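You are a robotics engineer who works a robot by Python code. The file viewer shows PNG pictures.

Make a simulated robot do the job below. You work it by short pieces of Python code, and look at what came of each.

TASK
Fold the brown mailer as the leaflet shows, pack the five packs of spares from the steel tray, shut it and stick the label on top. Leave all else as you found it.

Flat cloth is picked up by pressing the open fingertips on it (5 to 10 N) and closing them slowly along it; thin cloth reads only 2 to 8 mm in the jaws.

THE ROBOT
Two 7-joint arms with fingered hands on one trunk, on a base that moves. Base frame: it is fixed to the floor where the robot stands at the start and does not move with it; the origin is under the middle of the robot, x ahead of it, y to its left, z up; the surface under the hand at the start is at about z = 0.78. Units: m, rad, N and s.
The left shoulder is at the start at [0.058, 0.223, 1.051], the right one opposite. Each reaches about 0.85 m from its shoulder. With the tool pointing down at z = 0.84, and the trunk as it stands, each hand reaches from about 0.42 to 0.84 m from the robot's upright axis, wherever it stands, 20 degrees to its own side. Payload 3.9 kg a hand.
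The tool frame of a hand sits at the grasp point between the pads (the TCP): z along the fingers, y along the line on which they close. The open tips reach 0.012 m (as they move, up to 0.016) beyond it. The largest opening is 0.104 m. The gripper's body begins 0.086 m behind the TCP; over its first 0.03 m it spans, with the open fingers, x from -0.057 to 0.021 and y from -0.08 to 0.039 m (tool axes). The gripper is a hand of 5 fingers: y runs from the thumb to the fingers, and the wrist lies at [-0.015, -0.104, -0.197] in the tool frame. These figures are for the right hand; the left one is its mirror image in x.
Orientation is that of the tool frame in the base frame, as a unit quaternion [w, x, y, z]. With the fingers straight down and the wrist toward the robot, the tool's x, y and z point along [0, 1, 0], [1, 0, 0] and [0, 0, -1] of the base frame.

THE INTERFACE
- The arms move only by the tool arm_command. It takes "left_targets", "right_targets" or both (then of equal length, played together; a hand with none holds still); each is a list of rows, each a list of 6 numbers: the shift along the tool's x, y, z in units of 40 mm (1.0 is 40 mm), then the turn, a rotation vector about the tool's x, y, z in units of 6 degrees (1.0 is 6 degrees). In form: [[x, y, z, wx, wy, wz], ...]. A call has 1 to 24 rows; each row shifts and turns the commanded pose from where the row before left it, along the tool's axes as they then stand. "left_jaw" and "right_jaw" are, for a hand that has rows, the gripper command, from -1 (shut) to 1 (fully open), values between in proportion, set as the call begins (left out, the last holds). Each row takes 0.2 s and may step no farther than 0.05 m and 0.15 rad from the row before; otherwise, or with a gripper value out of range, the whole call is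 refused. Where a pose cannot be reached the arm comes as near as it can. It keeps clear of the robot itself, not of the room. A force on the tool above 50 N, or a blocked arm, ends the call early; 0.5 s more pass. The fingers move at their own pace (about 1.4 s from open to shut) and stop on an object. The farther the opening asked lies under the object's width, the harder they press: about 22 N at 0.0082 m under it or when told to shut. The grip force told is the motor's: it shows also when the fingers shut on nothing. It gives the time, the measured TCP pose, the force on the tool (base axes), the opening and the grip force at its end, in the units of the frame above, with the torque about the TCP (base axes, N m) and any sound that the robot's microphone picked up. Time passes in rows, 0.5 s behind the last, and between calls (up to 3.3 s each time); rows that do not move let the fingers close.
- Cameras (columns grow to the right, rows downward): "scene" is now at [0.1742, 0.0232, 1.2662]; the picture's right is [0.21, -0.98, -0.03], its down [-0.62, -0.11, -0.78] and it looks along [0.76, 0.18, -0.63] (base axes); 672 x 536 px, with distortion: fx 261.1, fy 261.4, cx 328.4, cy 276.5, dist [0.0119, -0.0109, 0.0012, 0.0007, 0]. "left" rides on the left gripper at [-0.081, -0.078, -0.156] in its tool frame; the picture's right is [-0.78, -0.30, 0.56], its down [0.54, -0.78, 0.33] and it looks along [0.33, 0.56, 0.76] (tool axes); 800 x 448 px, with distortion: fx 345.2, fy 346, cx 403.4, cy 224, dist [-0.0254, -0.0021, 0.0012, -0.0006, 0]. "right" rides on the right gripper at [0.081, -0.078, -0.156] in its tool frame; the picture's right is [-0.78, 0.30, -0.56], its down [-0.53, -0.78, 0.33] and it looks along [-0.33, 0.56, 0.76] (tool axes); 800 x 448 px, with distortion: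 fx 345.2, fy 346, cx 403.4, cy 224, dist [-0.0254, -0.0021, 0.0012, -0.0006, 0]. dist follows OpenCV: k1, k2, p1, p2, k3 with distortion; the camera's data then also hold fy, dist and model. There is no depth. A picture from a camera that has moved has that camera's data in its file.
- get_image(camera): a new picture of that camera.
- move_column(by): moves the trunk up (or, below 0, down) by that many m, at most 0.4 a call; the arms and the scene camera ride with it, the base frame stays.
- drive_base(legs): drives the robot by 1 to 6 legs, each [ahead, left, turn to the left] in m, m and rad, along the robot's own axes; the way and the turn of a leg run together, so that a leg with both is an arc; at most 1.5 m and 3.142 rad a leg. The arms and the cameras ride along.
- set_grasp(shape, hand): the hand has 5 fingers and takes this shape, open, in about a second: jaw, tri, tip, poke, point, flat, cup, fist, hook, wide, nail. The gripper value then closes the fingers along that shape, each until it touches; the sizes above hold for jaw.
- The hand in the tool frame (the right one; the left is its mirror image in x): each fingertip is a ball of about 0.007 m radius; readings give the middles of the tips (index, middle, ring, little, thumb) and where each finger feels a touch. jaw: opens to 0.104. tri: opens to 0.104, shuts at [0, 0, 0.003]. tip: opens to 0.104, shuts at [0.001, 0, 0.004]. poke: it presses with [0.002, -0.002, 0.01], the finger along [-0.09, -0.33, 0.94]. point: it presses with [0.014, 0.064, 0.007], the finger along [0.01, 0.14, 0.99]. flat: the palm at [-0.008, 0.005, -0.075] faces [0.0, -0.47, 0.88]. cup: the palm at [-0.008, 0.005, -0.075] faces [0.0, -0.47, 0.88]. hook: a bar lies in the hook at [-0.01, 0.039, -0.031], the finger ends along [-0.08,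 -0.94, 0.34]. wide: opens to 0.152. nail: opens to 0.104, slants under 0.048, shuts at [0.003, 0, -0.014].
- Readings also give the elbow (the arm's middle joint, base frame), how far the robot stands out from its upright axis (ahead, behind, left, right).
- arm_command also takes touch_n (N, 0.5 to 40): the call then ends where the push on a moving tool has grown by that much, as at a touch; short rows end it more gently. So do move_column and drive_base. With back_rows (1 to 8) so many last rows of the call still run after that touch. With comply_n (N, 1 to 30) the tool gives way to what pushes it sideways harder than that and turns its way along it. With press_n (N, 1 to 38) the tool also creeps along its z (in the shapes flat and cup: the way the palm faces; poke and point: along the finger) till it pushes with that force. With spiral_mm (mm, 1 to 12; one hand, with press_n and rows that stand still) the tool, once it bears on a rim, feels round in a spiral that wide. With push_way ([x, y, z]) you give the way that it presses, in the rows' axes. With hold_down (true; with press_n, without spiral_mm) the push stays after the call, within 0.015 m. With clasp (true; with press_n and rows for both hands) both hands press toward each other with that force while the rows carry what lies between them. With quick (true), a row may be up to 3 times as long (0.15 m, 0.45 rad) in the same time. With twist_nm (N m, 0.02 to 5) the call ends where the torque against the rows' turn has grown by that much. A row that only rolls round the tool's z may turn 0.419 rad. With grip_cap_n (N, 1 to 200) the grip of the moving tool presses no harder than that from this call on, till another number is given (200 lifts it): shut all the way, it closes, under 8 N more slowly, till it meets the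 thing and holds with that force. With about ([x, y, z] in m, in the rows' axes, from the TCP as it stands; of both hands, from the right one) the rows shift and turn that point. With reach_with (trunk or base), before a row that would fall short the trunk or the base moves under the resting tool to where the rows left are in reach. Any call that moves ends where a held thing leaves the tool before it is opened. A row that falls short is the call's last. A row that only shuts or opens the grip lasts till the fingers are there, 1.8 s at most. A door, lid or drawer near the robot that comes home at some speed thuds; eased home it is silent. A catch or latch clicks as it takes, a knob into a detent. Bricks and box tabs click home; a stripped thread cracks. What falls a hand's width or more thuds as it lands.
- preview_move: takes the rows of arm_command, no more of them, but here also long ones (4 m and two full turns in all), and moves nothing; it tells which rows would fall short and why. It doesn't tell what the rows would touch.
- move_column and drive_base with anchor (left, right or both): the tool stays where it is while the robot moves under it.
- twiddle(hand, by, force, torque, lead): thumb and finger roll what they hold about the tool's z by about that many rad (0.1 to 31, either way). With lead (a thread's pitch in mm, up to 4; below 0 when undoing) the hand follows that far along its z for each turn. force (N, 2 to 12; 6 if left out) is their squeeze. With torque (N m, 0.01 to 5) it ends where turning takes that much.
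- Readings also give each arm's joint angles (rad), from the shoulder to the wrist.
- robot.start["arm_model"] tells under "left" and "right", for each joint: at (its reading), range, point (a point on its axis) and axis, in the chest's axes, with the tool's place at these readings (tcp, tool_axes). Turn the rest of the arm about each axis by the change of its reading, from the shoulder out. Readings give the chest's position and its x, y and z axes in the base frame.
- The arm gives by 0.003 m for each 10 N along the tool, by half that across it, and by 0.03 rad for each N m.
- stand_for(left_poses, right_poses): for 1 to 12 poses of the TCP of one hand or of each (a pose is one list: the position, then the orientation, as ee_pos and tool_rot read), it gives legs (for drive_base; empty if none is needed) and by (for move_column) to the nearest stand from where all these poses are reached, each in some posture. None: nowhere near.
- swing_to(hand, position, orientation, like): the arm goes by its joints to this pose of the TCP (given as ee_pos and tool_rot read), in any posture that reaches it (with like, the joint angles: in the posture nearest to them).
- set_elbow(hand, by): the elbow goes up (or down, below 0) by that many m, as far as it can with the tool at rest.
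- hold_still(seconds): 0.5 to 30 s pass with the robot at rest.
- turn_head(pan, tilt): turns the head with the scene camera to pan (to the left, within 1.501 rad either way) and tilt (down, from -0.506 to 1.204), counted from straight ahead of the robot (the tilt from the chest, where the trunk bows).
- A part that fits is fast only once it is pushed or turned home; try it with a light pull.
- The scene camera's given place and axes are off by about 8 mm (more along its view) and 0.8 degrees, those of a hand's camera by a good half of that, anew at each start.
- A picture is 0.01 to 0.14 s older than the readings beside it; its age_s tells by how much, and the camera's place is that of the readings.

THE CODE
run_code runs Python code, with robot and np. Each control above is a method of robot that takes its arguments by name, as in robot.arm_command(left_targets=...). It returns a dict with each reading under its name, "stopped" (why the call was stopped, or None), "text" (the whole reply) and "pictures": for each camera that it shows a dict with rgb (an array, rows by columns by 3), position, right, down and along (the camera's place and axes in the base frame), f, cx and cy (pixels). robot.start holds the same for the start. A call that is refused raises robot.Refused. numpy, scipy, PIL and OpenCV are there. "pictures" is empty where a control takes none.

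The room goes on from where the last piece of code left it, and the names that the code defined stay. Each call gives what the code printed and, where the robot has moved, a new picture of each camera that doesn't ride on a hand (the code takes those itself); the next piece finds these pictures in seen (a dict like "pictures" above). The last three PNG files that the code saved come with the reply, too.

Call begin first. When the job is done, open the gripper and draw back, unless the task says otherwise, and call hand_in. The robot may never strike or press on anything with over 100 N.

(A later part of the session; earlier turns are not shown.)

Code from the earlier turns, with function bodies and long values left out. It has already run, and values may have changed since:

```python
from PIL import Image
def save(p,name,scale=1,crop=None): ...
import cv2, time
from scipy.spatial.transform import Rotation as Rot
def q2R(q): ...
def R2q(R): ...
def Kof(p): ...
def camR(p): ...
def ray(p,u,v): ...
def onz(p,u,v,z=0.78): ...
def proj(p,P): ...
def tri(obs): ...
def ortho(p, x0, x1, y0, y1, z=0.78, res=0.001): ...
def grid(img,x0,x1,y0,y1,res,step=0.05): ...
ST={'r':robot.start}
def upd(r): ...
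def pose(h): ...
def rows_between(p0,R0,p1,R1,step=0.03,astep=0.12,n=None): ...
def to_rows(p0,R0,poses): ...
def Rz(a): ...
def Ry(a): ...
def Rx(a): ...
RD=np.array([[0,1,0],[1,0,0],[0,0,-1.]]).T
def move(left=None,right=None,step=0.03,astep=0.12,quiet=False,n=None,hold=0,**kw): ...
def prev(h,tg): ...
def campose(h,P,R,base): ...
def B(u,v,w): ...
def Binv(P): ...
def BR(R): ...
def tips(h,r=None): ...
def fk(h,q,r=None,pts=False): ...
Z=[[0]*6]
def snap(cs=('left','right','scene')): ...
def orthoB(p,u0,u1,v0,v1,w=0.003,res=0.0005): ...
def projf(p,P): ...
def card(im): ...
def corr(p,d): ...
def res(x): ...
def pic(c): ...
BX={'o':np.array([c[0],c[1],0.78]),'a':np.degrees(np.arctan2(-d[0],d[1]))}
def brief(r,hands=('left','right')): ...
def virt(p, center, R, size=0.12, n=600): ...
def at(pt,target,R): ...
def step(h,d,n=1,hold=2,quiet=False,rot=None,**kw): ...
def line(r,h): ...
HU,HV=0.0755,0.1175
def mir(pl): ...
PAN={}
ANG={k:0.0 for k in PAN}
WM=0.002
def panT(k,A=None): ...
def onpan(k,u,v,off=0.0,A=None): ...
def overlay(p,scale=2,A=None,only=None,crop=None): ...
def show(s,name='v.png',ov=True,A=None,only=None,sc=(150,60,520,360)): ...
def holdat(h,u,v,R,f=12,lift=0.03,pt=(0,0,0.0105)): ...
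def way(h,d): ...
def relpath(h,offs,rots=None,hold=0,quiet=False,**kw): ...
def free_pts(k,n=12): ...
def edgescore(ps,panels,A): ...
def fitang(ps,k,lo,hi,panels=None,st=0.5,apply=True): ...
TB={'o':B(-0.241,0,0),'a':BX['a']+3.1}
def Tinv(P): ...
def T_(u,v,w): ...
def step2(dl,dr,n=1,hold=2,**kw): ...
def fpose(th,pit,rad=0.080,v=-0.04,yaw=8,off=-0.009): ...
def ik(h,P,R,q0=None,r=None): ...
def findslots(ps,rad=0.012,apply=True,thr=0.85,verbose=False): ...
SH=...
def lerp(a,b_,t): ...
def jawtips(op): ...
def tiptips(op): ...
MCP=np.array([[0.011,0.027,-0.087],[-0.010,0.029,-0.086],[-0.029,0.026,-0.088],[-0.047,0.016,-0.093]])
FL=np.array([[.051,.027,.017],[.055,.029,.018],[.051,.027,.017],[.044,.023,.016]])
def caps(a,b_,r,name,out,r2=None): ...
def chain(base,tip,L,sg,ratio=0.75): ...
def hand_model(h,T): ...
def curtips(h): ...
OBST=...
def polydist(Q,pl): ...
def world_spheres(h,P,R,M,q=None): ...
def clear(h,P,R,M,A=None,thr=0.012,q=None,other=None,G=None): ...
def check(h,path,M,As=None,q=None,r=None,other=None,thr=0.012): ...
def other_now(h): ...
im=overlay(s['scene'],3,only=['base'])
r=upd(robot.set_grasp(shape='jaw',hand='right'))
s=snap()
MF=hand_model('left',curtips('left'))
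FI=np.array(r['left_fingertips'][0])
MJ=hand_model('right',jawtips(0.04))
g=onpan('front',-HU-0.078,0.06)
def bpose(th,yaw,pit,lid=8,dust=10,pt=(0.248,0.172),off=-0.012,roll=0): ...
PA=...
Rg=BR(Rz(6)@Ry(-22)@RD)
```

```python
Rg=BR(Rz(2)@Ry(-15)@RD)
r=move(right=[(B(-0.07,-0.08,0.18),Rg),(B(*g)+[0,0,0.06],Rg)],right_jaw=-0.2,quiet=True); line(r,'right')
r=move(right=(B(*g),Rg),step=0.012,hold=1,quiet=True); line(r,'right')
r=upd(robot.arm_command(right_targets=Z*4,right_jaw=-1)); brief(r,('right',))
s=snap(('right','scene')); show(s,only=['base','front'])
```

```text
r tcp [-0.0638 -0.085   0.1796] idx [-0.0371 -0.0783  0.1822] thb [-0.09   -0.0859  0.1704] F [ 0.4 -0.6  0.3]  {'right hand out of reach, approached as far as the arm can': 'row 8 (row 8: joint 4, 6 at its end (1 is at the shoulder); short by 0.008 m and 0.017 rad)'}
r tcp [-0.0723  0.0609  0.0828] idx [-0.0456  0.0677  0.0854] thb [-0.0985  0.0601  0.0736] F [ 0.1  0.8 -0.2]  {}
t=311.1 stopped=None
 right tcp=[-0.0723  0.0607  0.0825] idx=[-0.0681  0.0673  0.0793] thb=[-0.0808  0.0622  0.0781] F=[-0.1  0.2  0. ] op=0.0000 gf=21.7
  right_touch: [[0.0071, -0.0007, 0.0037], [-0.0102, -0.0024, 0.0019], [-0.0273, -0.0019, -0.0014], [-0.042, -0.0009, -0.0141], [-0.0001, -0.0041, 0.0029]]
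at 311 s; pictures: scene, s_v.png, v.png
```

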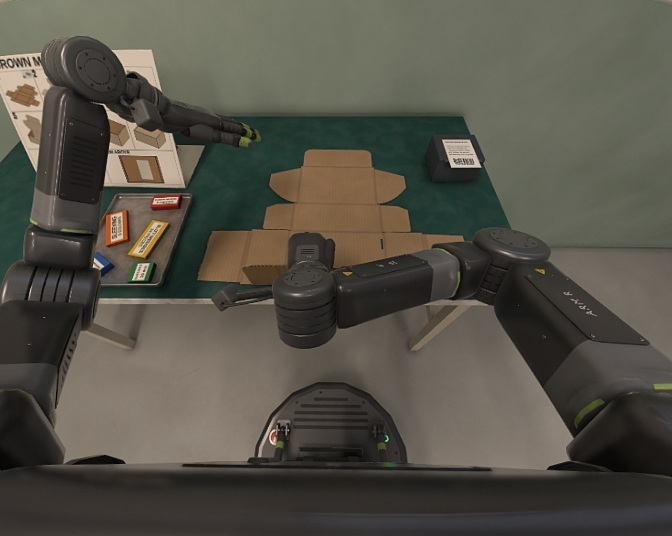

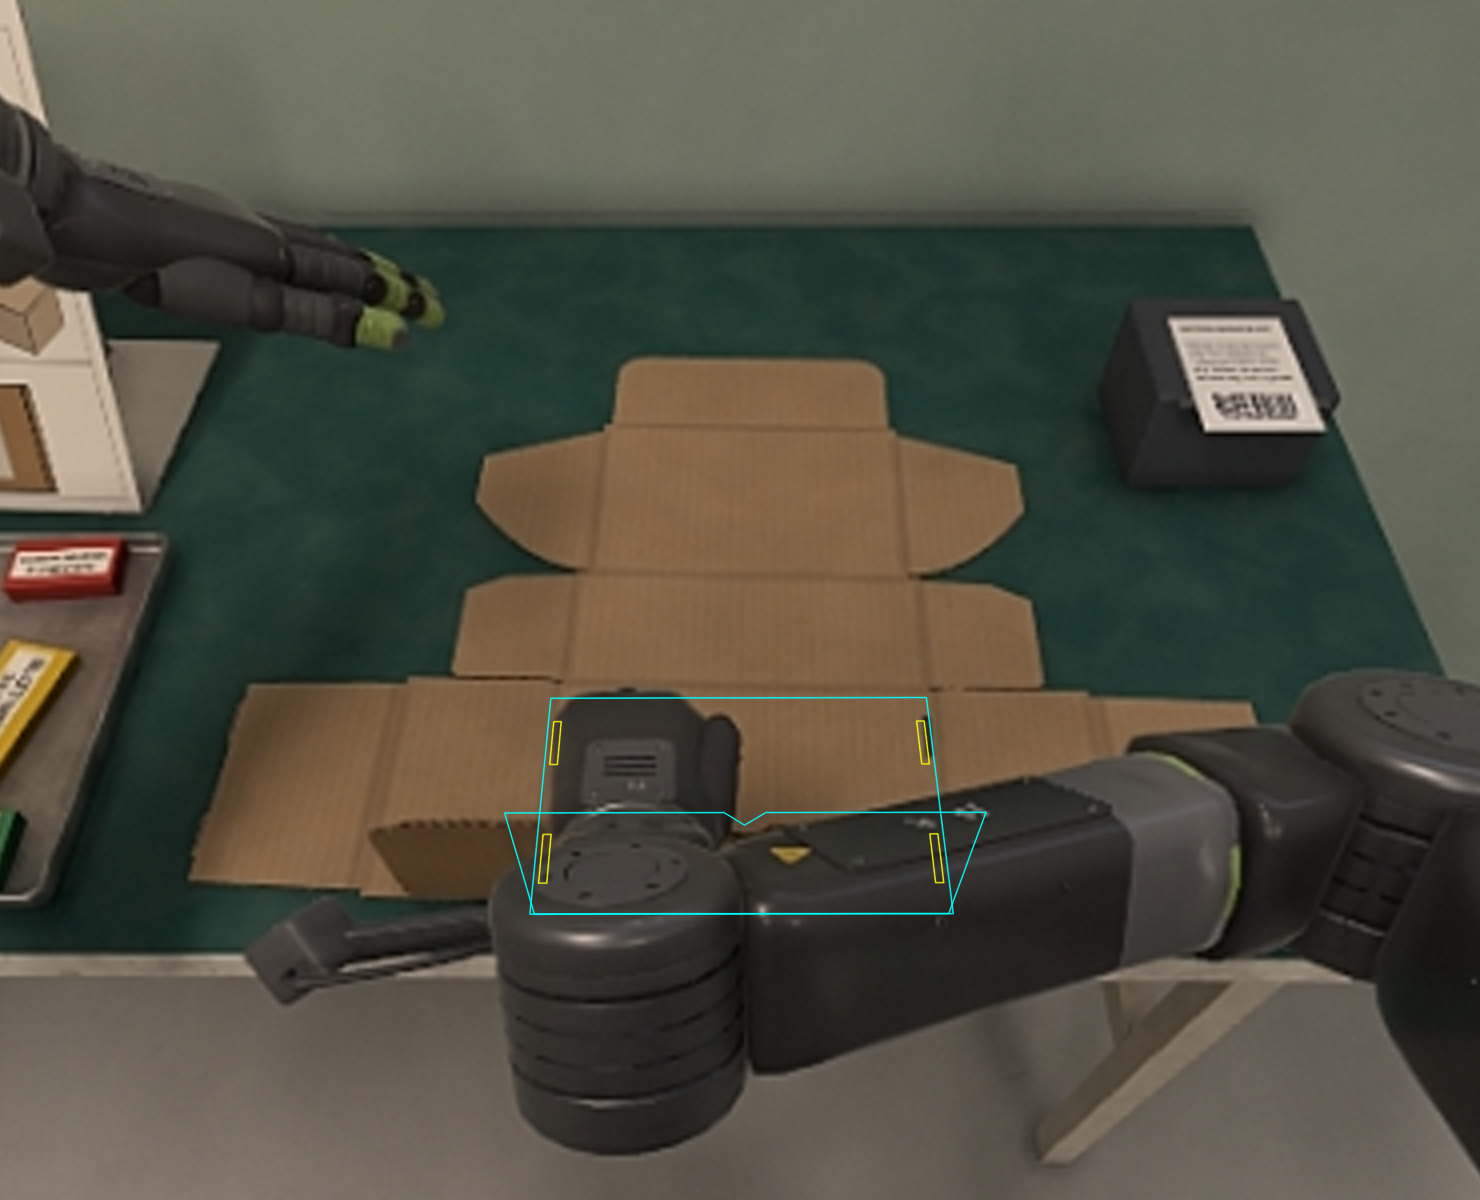

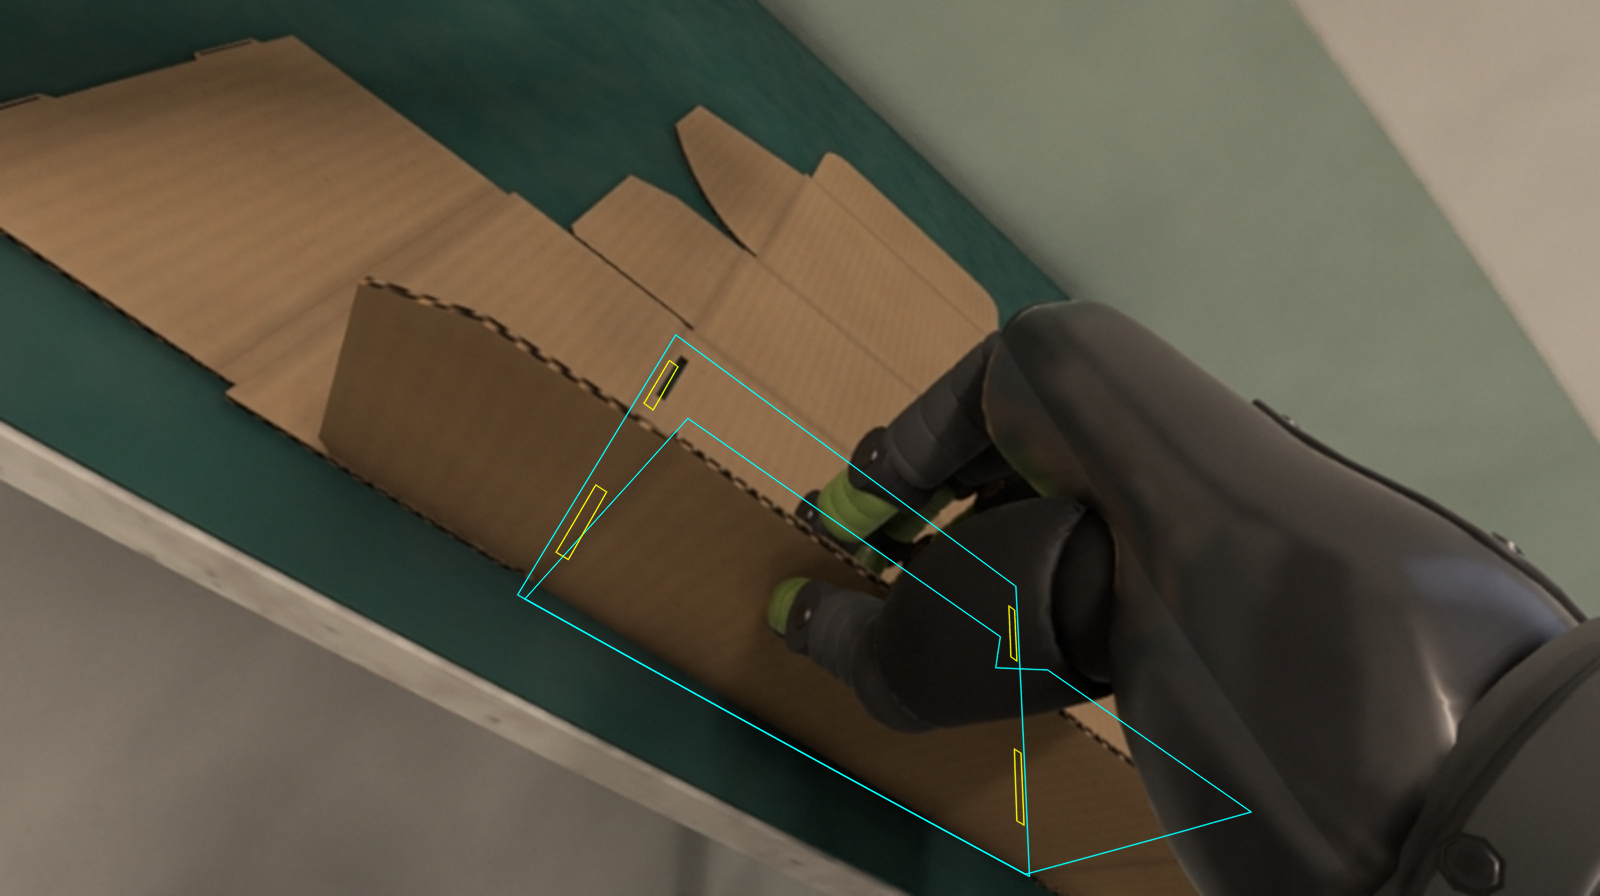

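```python
s=snap(); findslots(s,rad=0.02,thr=0.8)
Pg,Rg=pose('right')
a_=B(0.071,-0.3155,0); d_=B(0.40,-0.09,0)-a_; d_/=np.linalg.norm(d_)
def tilt(deg):
    M=Rot.from_rotvec(d_*np.radians(deg)).as_matrix(); return (a_+M@(Pg-a_),M@Rg)
print(Binv(tilt(14)[0]))
r=move(right=[tilt(5),tilt(10),tilt(14)],step=0.012,hold=2,quiet=True); line(r,'right')
Rl=BR(Rz(-48)@Ry(-26)@RD)
r=move(left=at(FI,B(0.19,0.25,0.10),Rl),quiet=True); line(r,'left')
s=snap(); show(s,ov=False)
```

```text
slots 4 shift [ 0.0068 -0.0029] turn -1.1 res 0.0011
[-0.06234488  0.03583879  0.17607719]
r tcp [-0.0642  0.0346  0.1745] idx [-0.0605  0.0418  0.1722] thb [-0.0732  0.0366  0.1716] F [ 0.3 -0.  -0.6]  {'right_touch': [[0.0064, -0.0004, 0.0041], [-0.0099, -0.0014, 0.0022], [-0.027, -0.0022, -0.002], [-0.0414, -0.0015, -0.0122], [-0.0007, -0.0042, 0.0031]]}
l tcp [0.1486 0.3156 0.0346] idx [0.19   0.2523 0.0996] thb [0.1398 0.2664 0.1021] F [ 0.5 -0.4  0.3]  {}
at 315 s; pictures: scene, s_v.png, v.png
```

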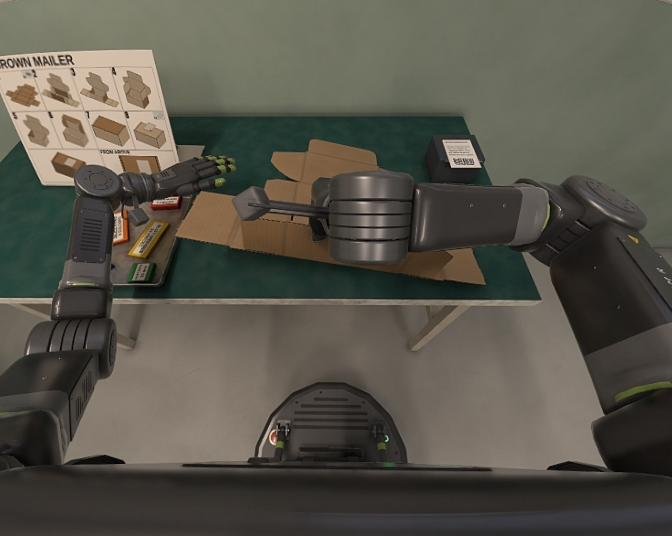

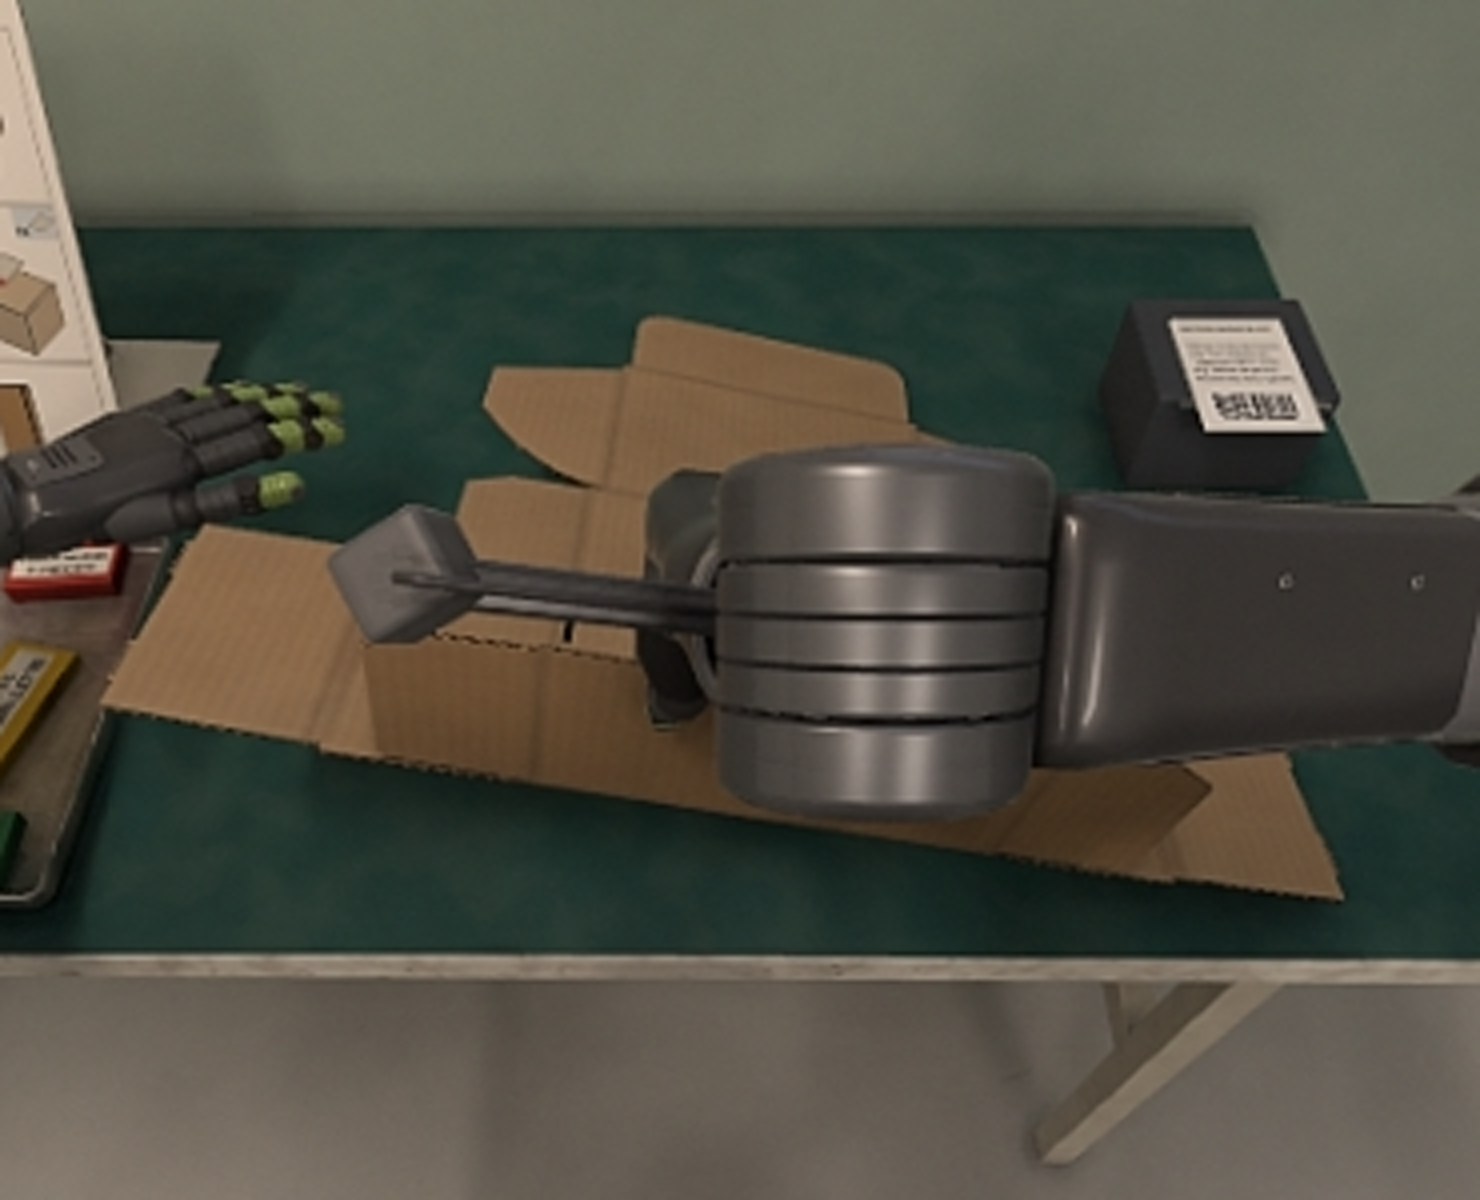

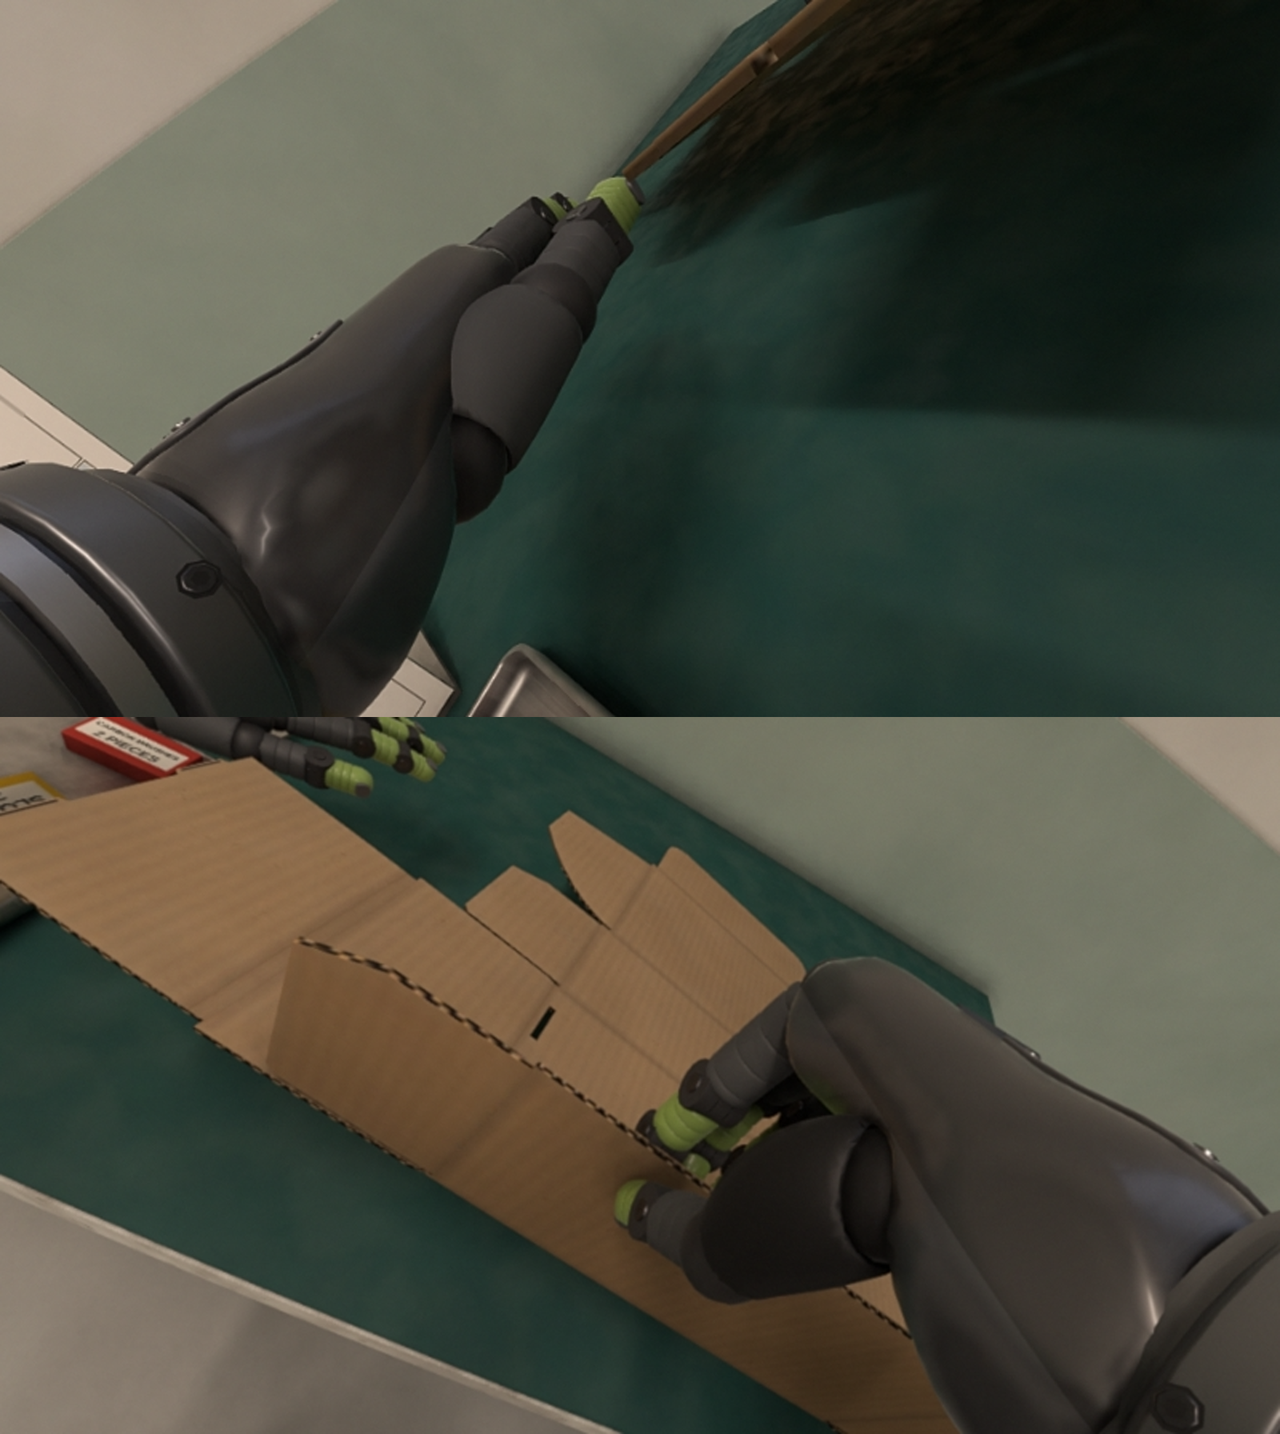

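```python
def sc(x,y,c=(150,60)): return (s['scene'],c[0]+(x+.5)/4-.5,c[1]+(y+.5)/4-.5)
def hl(x,y): return (s['left'],(x+.5)/1.6-.5,(y+.5)/1.6-.5)
def hr(x,y): return (s['right'],(x+.5)/1.6-.5,(y-717+.5)/1.6-.5)
for n,o in {'dust far':[sc(494,367),hr(569,811)],'dust near':[sc(484,404),hr(550,826)],'ear':[sc(467,482),hr(513,866)],'side back':[sc(208,526),hr(253,758)],'side mid front':[sc(319,752),hr(196,1027)],'tuck':[sc(645,320),hr(672,847)]}.items():
    X,e=tri(o); print(n,Binv(X).round(3),np.round(e,4))
print('cam',Binv(s['left']['position']))
```

```text
dust far [0.301 0.175 0.065] [0.0002 0.0002]
dust near [0.256 0.176 0.069] [0.0008 0.0008]
ear [0.162 0.17  0.086] [0.0002 0.0002]
side back [0.077 0.286 0.129] [0.0004 0.0004]
side mid front [-0.065  0.199  0.127] [0.0003 0.0003]
tuck [0.411 0.08  0.028] [0.0012 0.0012]
cam [-0.00521761  0.36569757  0.14303804]
at 315 s; pictures: none, as the robot has not moved
```

```python
def tiltG(deg):
    M=Rot.from_rotvec(d_*np.radians(deg)).as_matrix(); Rb=Rz(BX['a'])
    return (Rb.T@M@Rb, Binv(a_+M@(BX['o']-a_)))
G=tiltG(13.2)
print((G[0]@onpan('dL',.284,.192)+G[1]).round(3),(G[0]@onpan('iL',.071,.3125)+G[1]).round(3))
for yaw in(-60,-68,-75):
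  for pit in(-25,):
    R=BR(Rz(yaw)@Ry(pit)@RD)
    for tgt in((0.24,0.23,0.10),(0.24,0.22,0.035),(0.262,0.163,0.03)):
        P,_=at(FI,B(*tgt),R); q,e1,e2=ik('left',P,R)
        print(yaw,tgt,round(e1,3),q.round(1),clear('left',P,R,MF,q=q,G=G,thr=0.02),'| flat:',clear('left',P,R,MF,q=q,thr=0.02))
```

```text
[0.289 0.185 0.07 ] [0.079 0.301 0.12 ]
-60 (0.24, 0.23, 0.1) 0.002 [ 1.2  0.4 -0.1  0.3  1.4 -1.3 -1.6]  | flat: 
-60 (0.24, 0.22, 0.035) 0.01 [ 1.1  0.4 -0.1  0.3  1.4 -1.2 -1.7] wrist/tray:10 thumb2/table:18 wrist/leaflet0:23 palm/leaflet1:38 | flat: wrist/tray:10 thumb2/table:18 wrist/leaflet0:23 palm/leaflet1:38
-60 (0.262, 0.163, 0.03) 0.012 [ 1.2  0.3 -0.1  0.3  1.4 -1.2 -1.7] forearm/iL:-2 thumb2/table:13 cam/iL:15 index1/dL:16 index2/dL:17 wrist/tray:19 middle1/dL:20 | flat: thumb2/table:13 middle3/dL:18 wrist/tray:19 index3/dL:20 wrist/leaflet0:25 wrist/leaflet1:32
-68 (0.24, 0.23, 0.1) 0.017 [ 1.3  0.4 -0.1  0.3  1.3 -1.4 -1.7] wrist/leaflet1:25 palm/leaflet2:30 | flat: wrist/leaflet1:25 palm/leaflet2:30
-68 (0.24, 0.22, 0.035) 0.025 [ 1.2  0.3 -0.1  0.3  1.3 -1.3 -1.8] wrist/leaflet0:1 wrist/tray:12 palm/leaflet1:14 thumb2/table:18 palm/leaflet2:37 | flat: wrist/leaflet0:1 wrist/tray:12 palm/leaflet1:14 thumb2/table:18 palm/leaflet2:37
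-68 (0.262, 0.163, 0.03) 0.028 [ 1.2  0.3 -0.1  0.3  1.3 -1.2 -1.7] wrist/leaflet1:-4 forearm/iL:2 wrist/leaflet0:2 thumb2/table:13 index1/dL:16 index2/dL:17 middle1/dL:19 | flat: wrist/leaflet1:-4 wrist/leaflet0:2 thumb2/table:13 middle3/dL:18 wrist/leaflet2:19 index3/dL:20 wrist/tray:20
-75 (0.24, 0.23, 0.1) 0.031 [ 1.3  0.4 -0.1  0.3  1.3 -1.4 -1.7] palm/leaflet2:9 wrist/leaflet1:10 wrist/leaflet3:31 | flat: palm/leaflet2:9 wrist/leaflet1:10 wrist/leaflet3:31
-75 (0.24, 0.22, 0.035) 0.038 [ 1.2  0.3 -0.   0.3  1.3 -1.3 -1.8] wrist/leaflet1:-16 wrist/leaflet0:-8 wrist/leaflet2:7 thumb2/table:18 wrist/tray:22 wrist/leaflet3:36 | flat: wrist/leaflet1:-16 wrist/leaflet0:-8 wrist/leaflet2:7 thumb2/table:18 wrist/tray:22 wrist/leaflet3:36
-75 (0.262, 0.163, 0.03) 0.041 [ 1.2  0.2 -0.   0.3  1.2 -1.2 -1.8] wrist/leaflet1:-33 wrist/leaflet2:-12 wrist/leaflet0:-4 forearm/iL:4 thumb2/table:13 index1/dL:16 index2/dL:17 | flat: wrist/leaflet1:-33 wrist/leaflet2:-12 wrist/leaflet0:-4 thumb2/table:13 middle3/dL:18 wrist/leaflet3:20 index3/dL:20
at 315 s; pictures: none, as the robot has not moved
```

```python
G=tiltG(10.3)
print((G[0]@onpan('dL',.26,.192)+G[1]).round(3),(G[0]@onpan('iL',.071,.3125)+G[1]).round(3))
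for yaw in(-35,-45):
  for pit in(-8,-14):
    R=BR(Rz(yaw)@Ry(pit)@RD)
    for tgt in((0.205,0.215,0.02),(0.245,0.165,0.014)):
        P,_=at(FI,B(*tgt),R); q,e1,e2=ik('left',P,R)
        print(yaw,pit,tgt,round(e1,3),q.round(1),clear('left',P,R,MF,q=q,G=G,thr=0.02))
```

```text
[0.263 0.188 0.058] [0.076 0.305 0.095]
-35 -8 (0.205, 0.215, 0.02) 0.0 [ 0.7  0.5 -0.2  1.3  0.9 -1.2 -0.6] palm/iL:-4 wrist/iL:0 middle3/table:8 cam/iL:9 thumb1/iL:12
-35 -8 (0.245, 0.165, 0.014) 0.0 [ 0.8  0.4 -0.3  1.2  0.9 -1.1 -0.6] forearm/iL:-16 middle3/table:2 index1/dL:6 index2/dL:7 wrist/iL:9 middle1/dL:12 middle2/dL:13
-35 -14 (0.205, 0.215, 0.02) 0.0 [ 0.6  0.5 -0.2  1.3  1.  -1.1 -0.7] cam/iL:-13 palm/iL:-8 wrist/iL:0 middle3/table:9 thumb1/iL:17
-35 -14 (0.245, 0.165, 0.014) 0.0 [ 0.7  0.3 -0.2  1.2  0.9 -1.  -0.6] forearm/iL:-24 wrist/iL:-14 cam/iL:-8 cam/sL:-4 cam/oL:1 middle3/table:3 index1/dL:10
-45 -8 (0.205, 0.215, 0.02) 0.0 [ 0.8  0.5 -0.3  1.2  1.1 -1.2 -0.8] cam/iL:6 middle3/table:8 palm/iL:19
-45 -8 (0.245, 0.165, 0.014) 0.0 [ 0.9  0.4 -0.3  1.   1.1 -1.1 -0.8] forearm/iL:1 middle3/table:2 index1/dL:6 index2/dL:7 cam/iL:11 middle1/dL:12 middle2/dL:13
-45 -14 (0.205, 0.215, 0.02) 0.0 [ 0.7  0.5 -0.2  1.1  1.2 -1.1 -0.9] cam/iL:-15 middle3/table:9 palm/iL:18 wrist/tray:38
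-45 -14 (0.245, 0.165, 0.014) 0.0 [ 0.8  0.4 -0.3  1.   1.1 -1.1 -0.9] cam/iL:-12 forearm/iL:-4 middle3/table:3 wrist/iL:9 index1/dL:11 index2/dL:12 middle1/dL:15
at 315 s; pictures: none, as the robot has not moved
```

```python
r=move(right=tilt(10.3),step=0.012,hold=1,quiet=True); line(r,'right')
Rl=BR(Rz(-52)@Ry(-6)@RD)
r=move(left=at(FI,B(0.21,0.225,0.11),Rl),quiet=True); line(r,'left')
r=upd(robot.set_elbow(hand='left',by=0.08)); print(r['left_joint angles'],Binv(r['left_elbow']))
G=tiltG(10)
q=None
for tgt in((0.21,0.225,0.02),(0.25,0.168,0.015)):
    P,_=at(FI,B(*tgt),Rl); q,e1,e2=ik('left',P,Rl,q); print(e1,q.round(1),clear('left',P,Rl,MF,q=q,G=G,thr=0.02))
r=move(left=at(FI,B(0.21,0.225,0.02),Rl),step=0.015,hold=1,quiet=True); line(r,'left')
s=snap(); show(s,ov=False)
```

```text
r tcp [-0.0681  0.0459  0.1534] idx [-0.0643  0.053   0.1509] thb [-0.077   0.0477  0.1502] F [ 0.1  0.4 -0.7]  {'right_touch': [[0.0073, -0.001, 0.0042], [-0.0093, -0.0016, 0.0017], [-0.0267, -0.0024, -0.0013], [-0.0426, -0.0033, -0.0133], [0.0004, -0.0038, 0.0029]]}
l tcp [0.1616 0.3022 0.0737] idx [0.209  0.2217 0.1086] thb [0.162  0.2366 0.1261] F [-0.3  1.1  0.1]  {}
[1.269, 0.799, -1.072, 1.094, 1.752, -1.072, -0.824] [-0.20549277  0.45165259  0.2547    ]
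2.4128949650564586e-06 [ 1.1  0.7 -1.1  0.9  1.8 -1.  -1. ] middle3/table:7
3.588529197389844e-06 [ 1.2  0.5 -1.1  0.7  1.8 -1.  -1. ] index1/dL:2 middle3/table:2 index2/dL:3 middle1/dL:9 middle2/dL:10 index3/dL:18
l tcp [ 0.163   0.306  -0.0153] idx [0.2104 0.2256 0.0198] thb [0.1634 0.2405 0.0372] F [-0.4 -0.2 -0.2]  {}
at 322 s; pictures: scene, s_v.png, v.png
```

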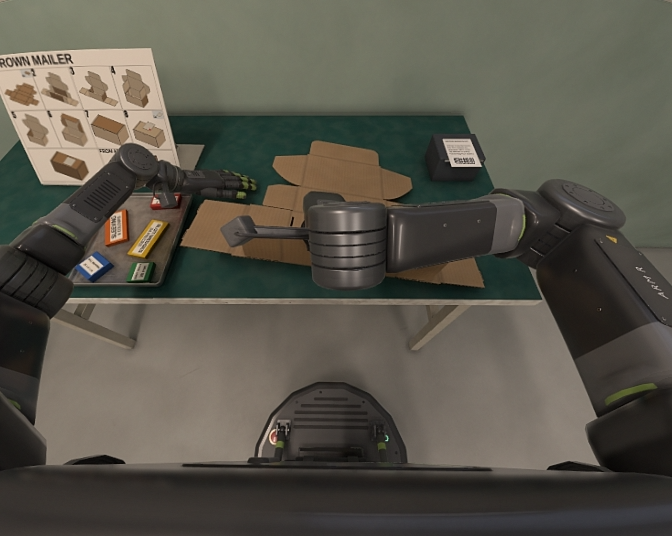

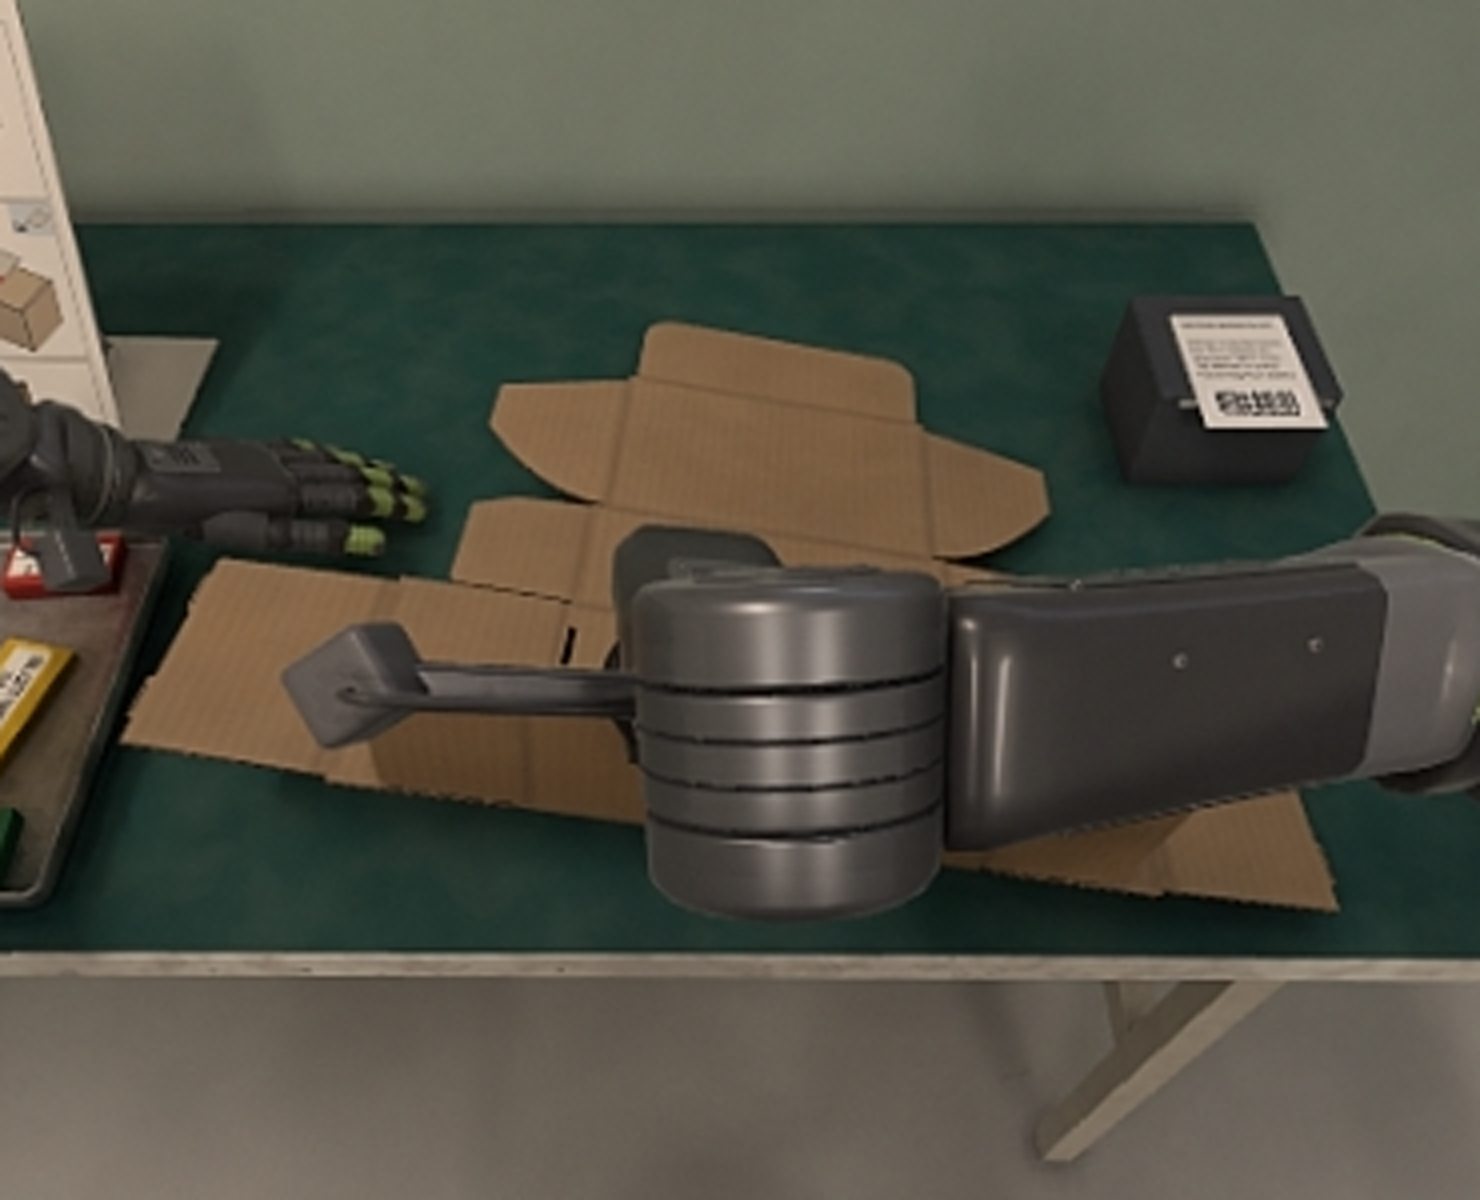

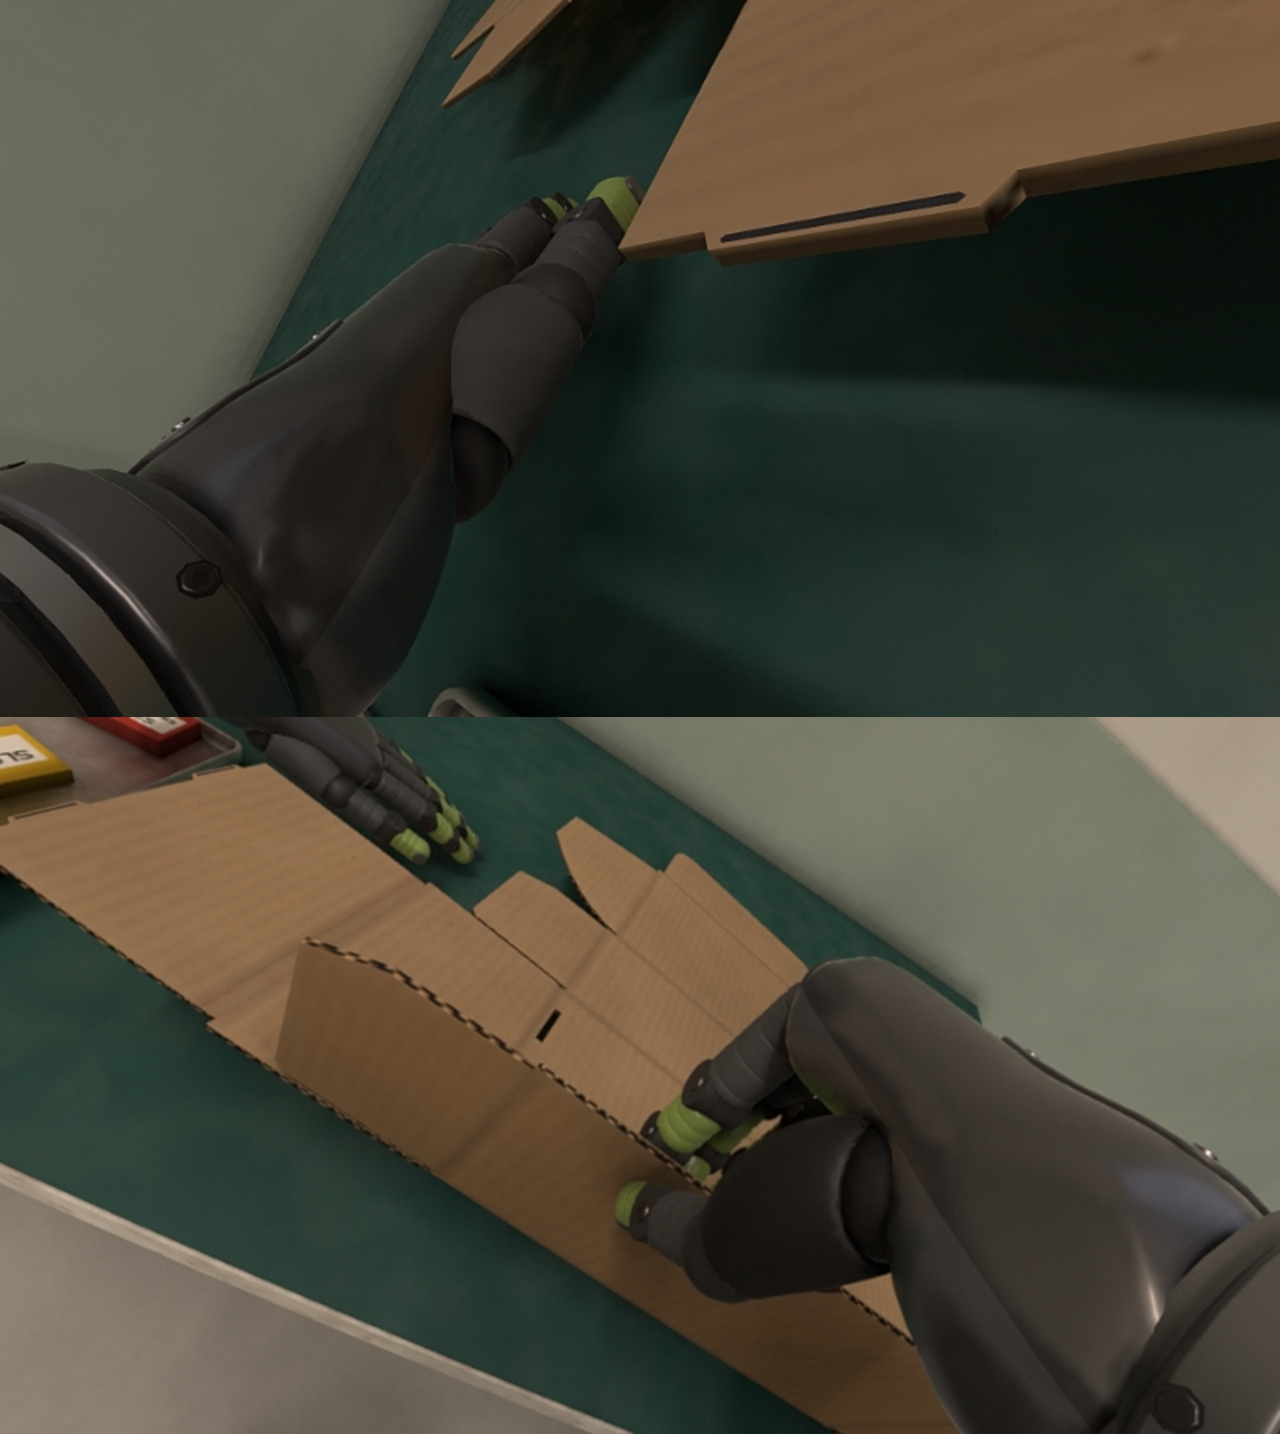

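```python
for n,o in {'dust far':[sc(499,385),hr(576,817)],'dust near':[sc(489,423),hr(557,833)]}.items():
    X,e=tri(o); print(n,Binv(X).round(3),np.round(e,4))
r=move(left=at(FI,B(0.26,0.15,0.017),Rl),step=0.008,hold=2,touch_n=3,quiet=True); line(r,'left'); print(np.array([Binv(t) for t in tips('left')]).round(3))
s=snap(); show(s,ov=False)
```

```text
dust far [0.292 0.171 0.055] [0.0001 0.0001]
dust near [0.255 0.174 0.053] [0.0001 0.0001]
l tcp [ 0.2134  0.2313 -0.0167] idx [0.2605 0.1512 0.0196] thb [0.2134 0.1663 0.0364] F [-0.2  0.2  0.1]  {}
[[0.26  0.151 0.02 ]
 [0.285 0.155 0.016]
 [0.297 0.176 0.018]
 [0.3   0.208 0.028]
 [0.213 0.166 0.036]]
at 326 s; pictures: scene, s_v.png, v.png
```

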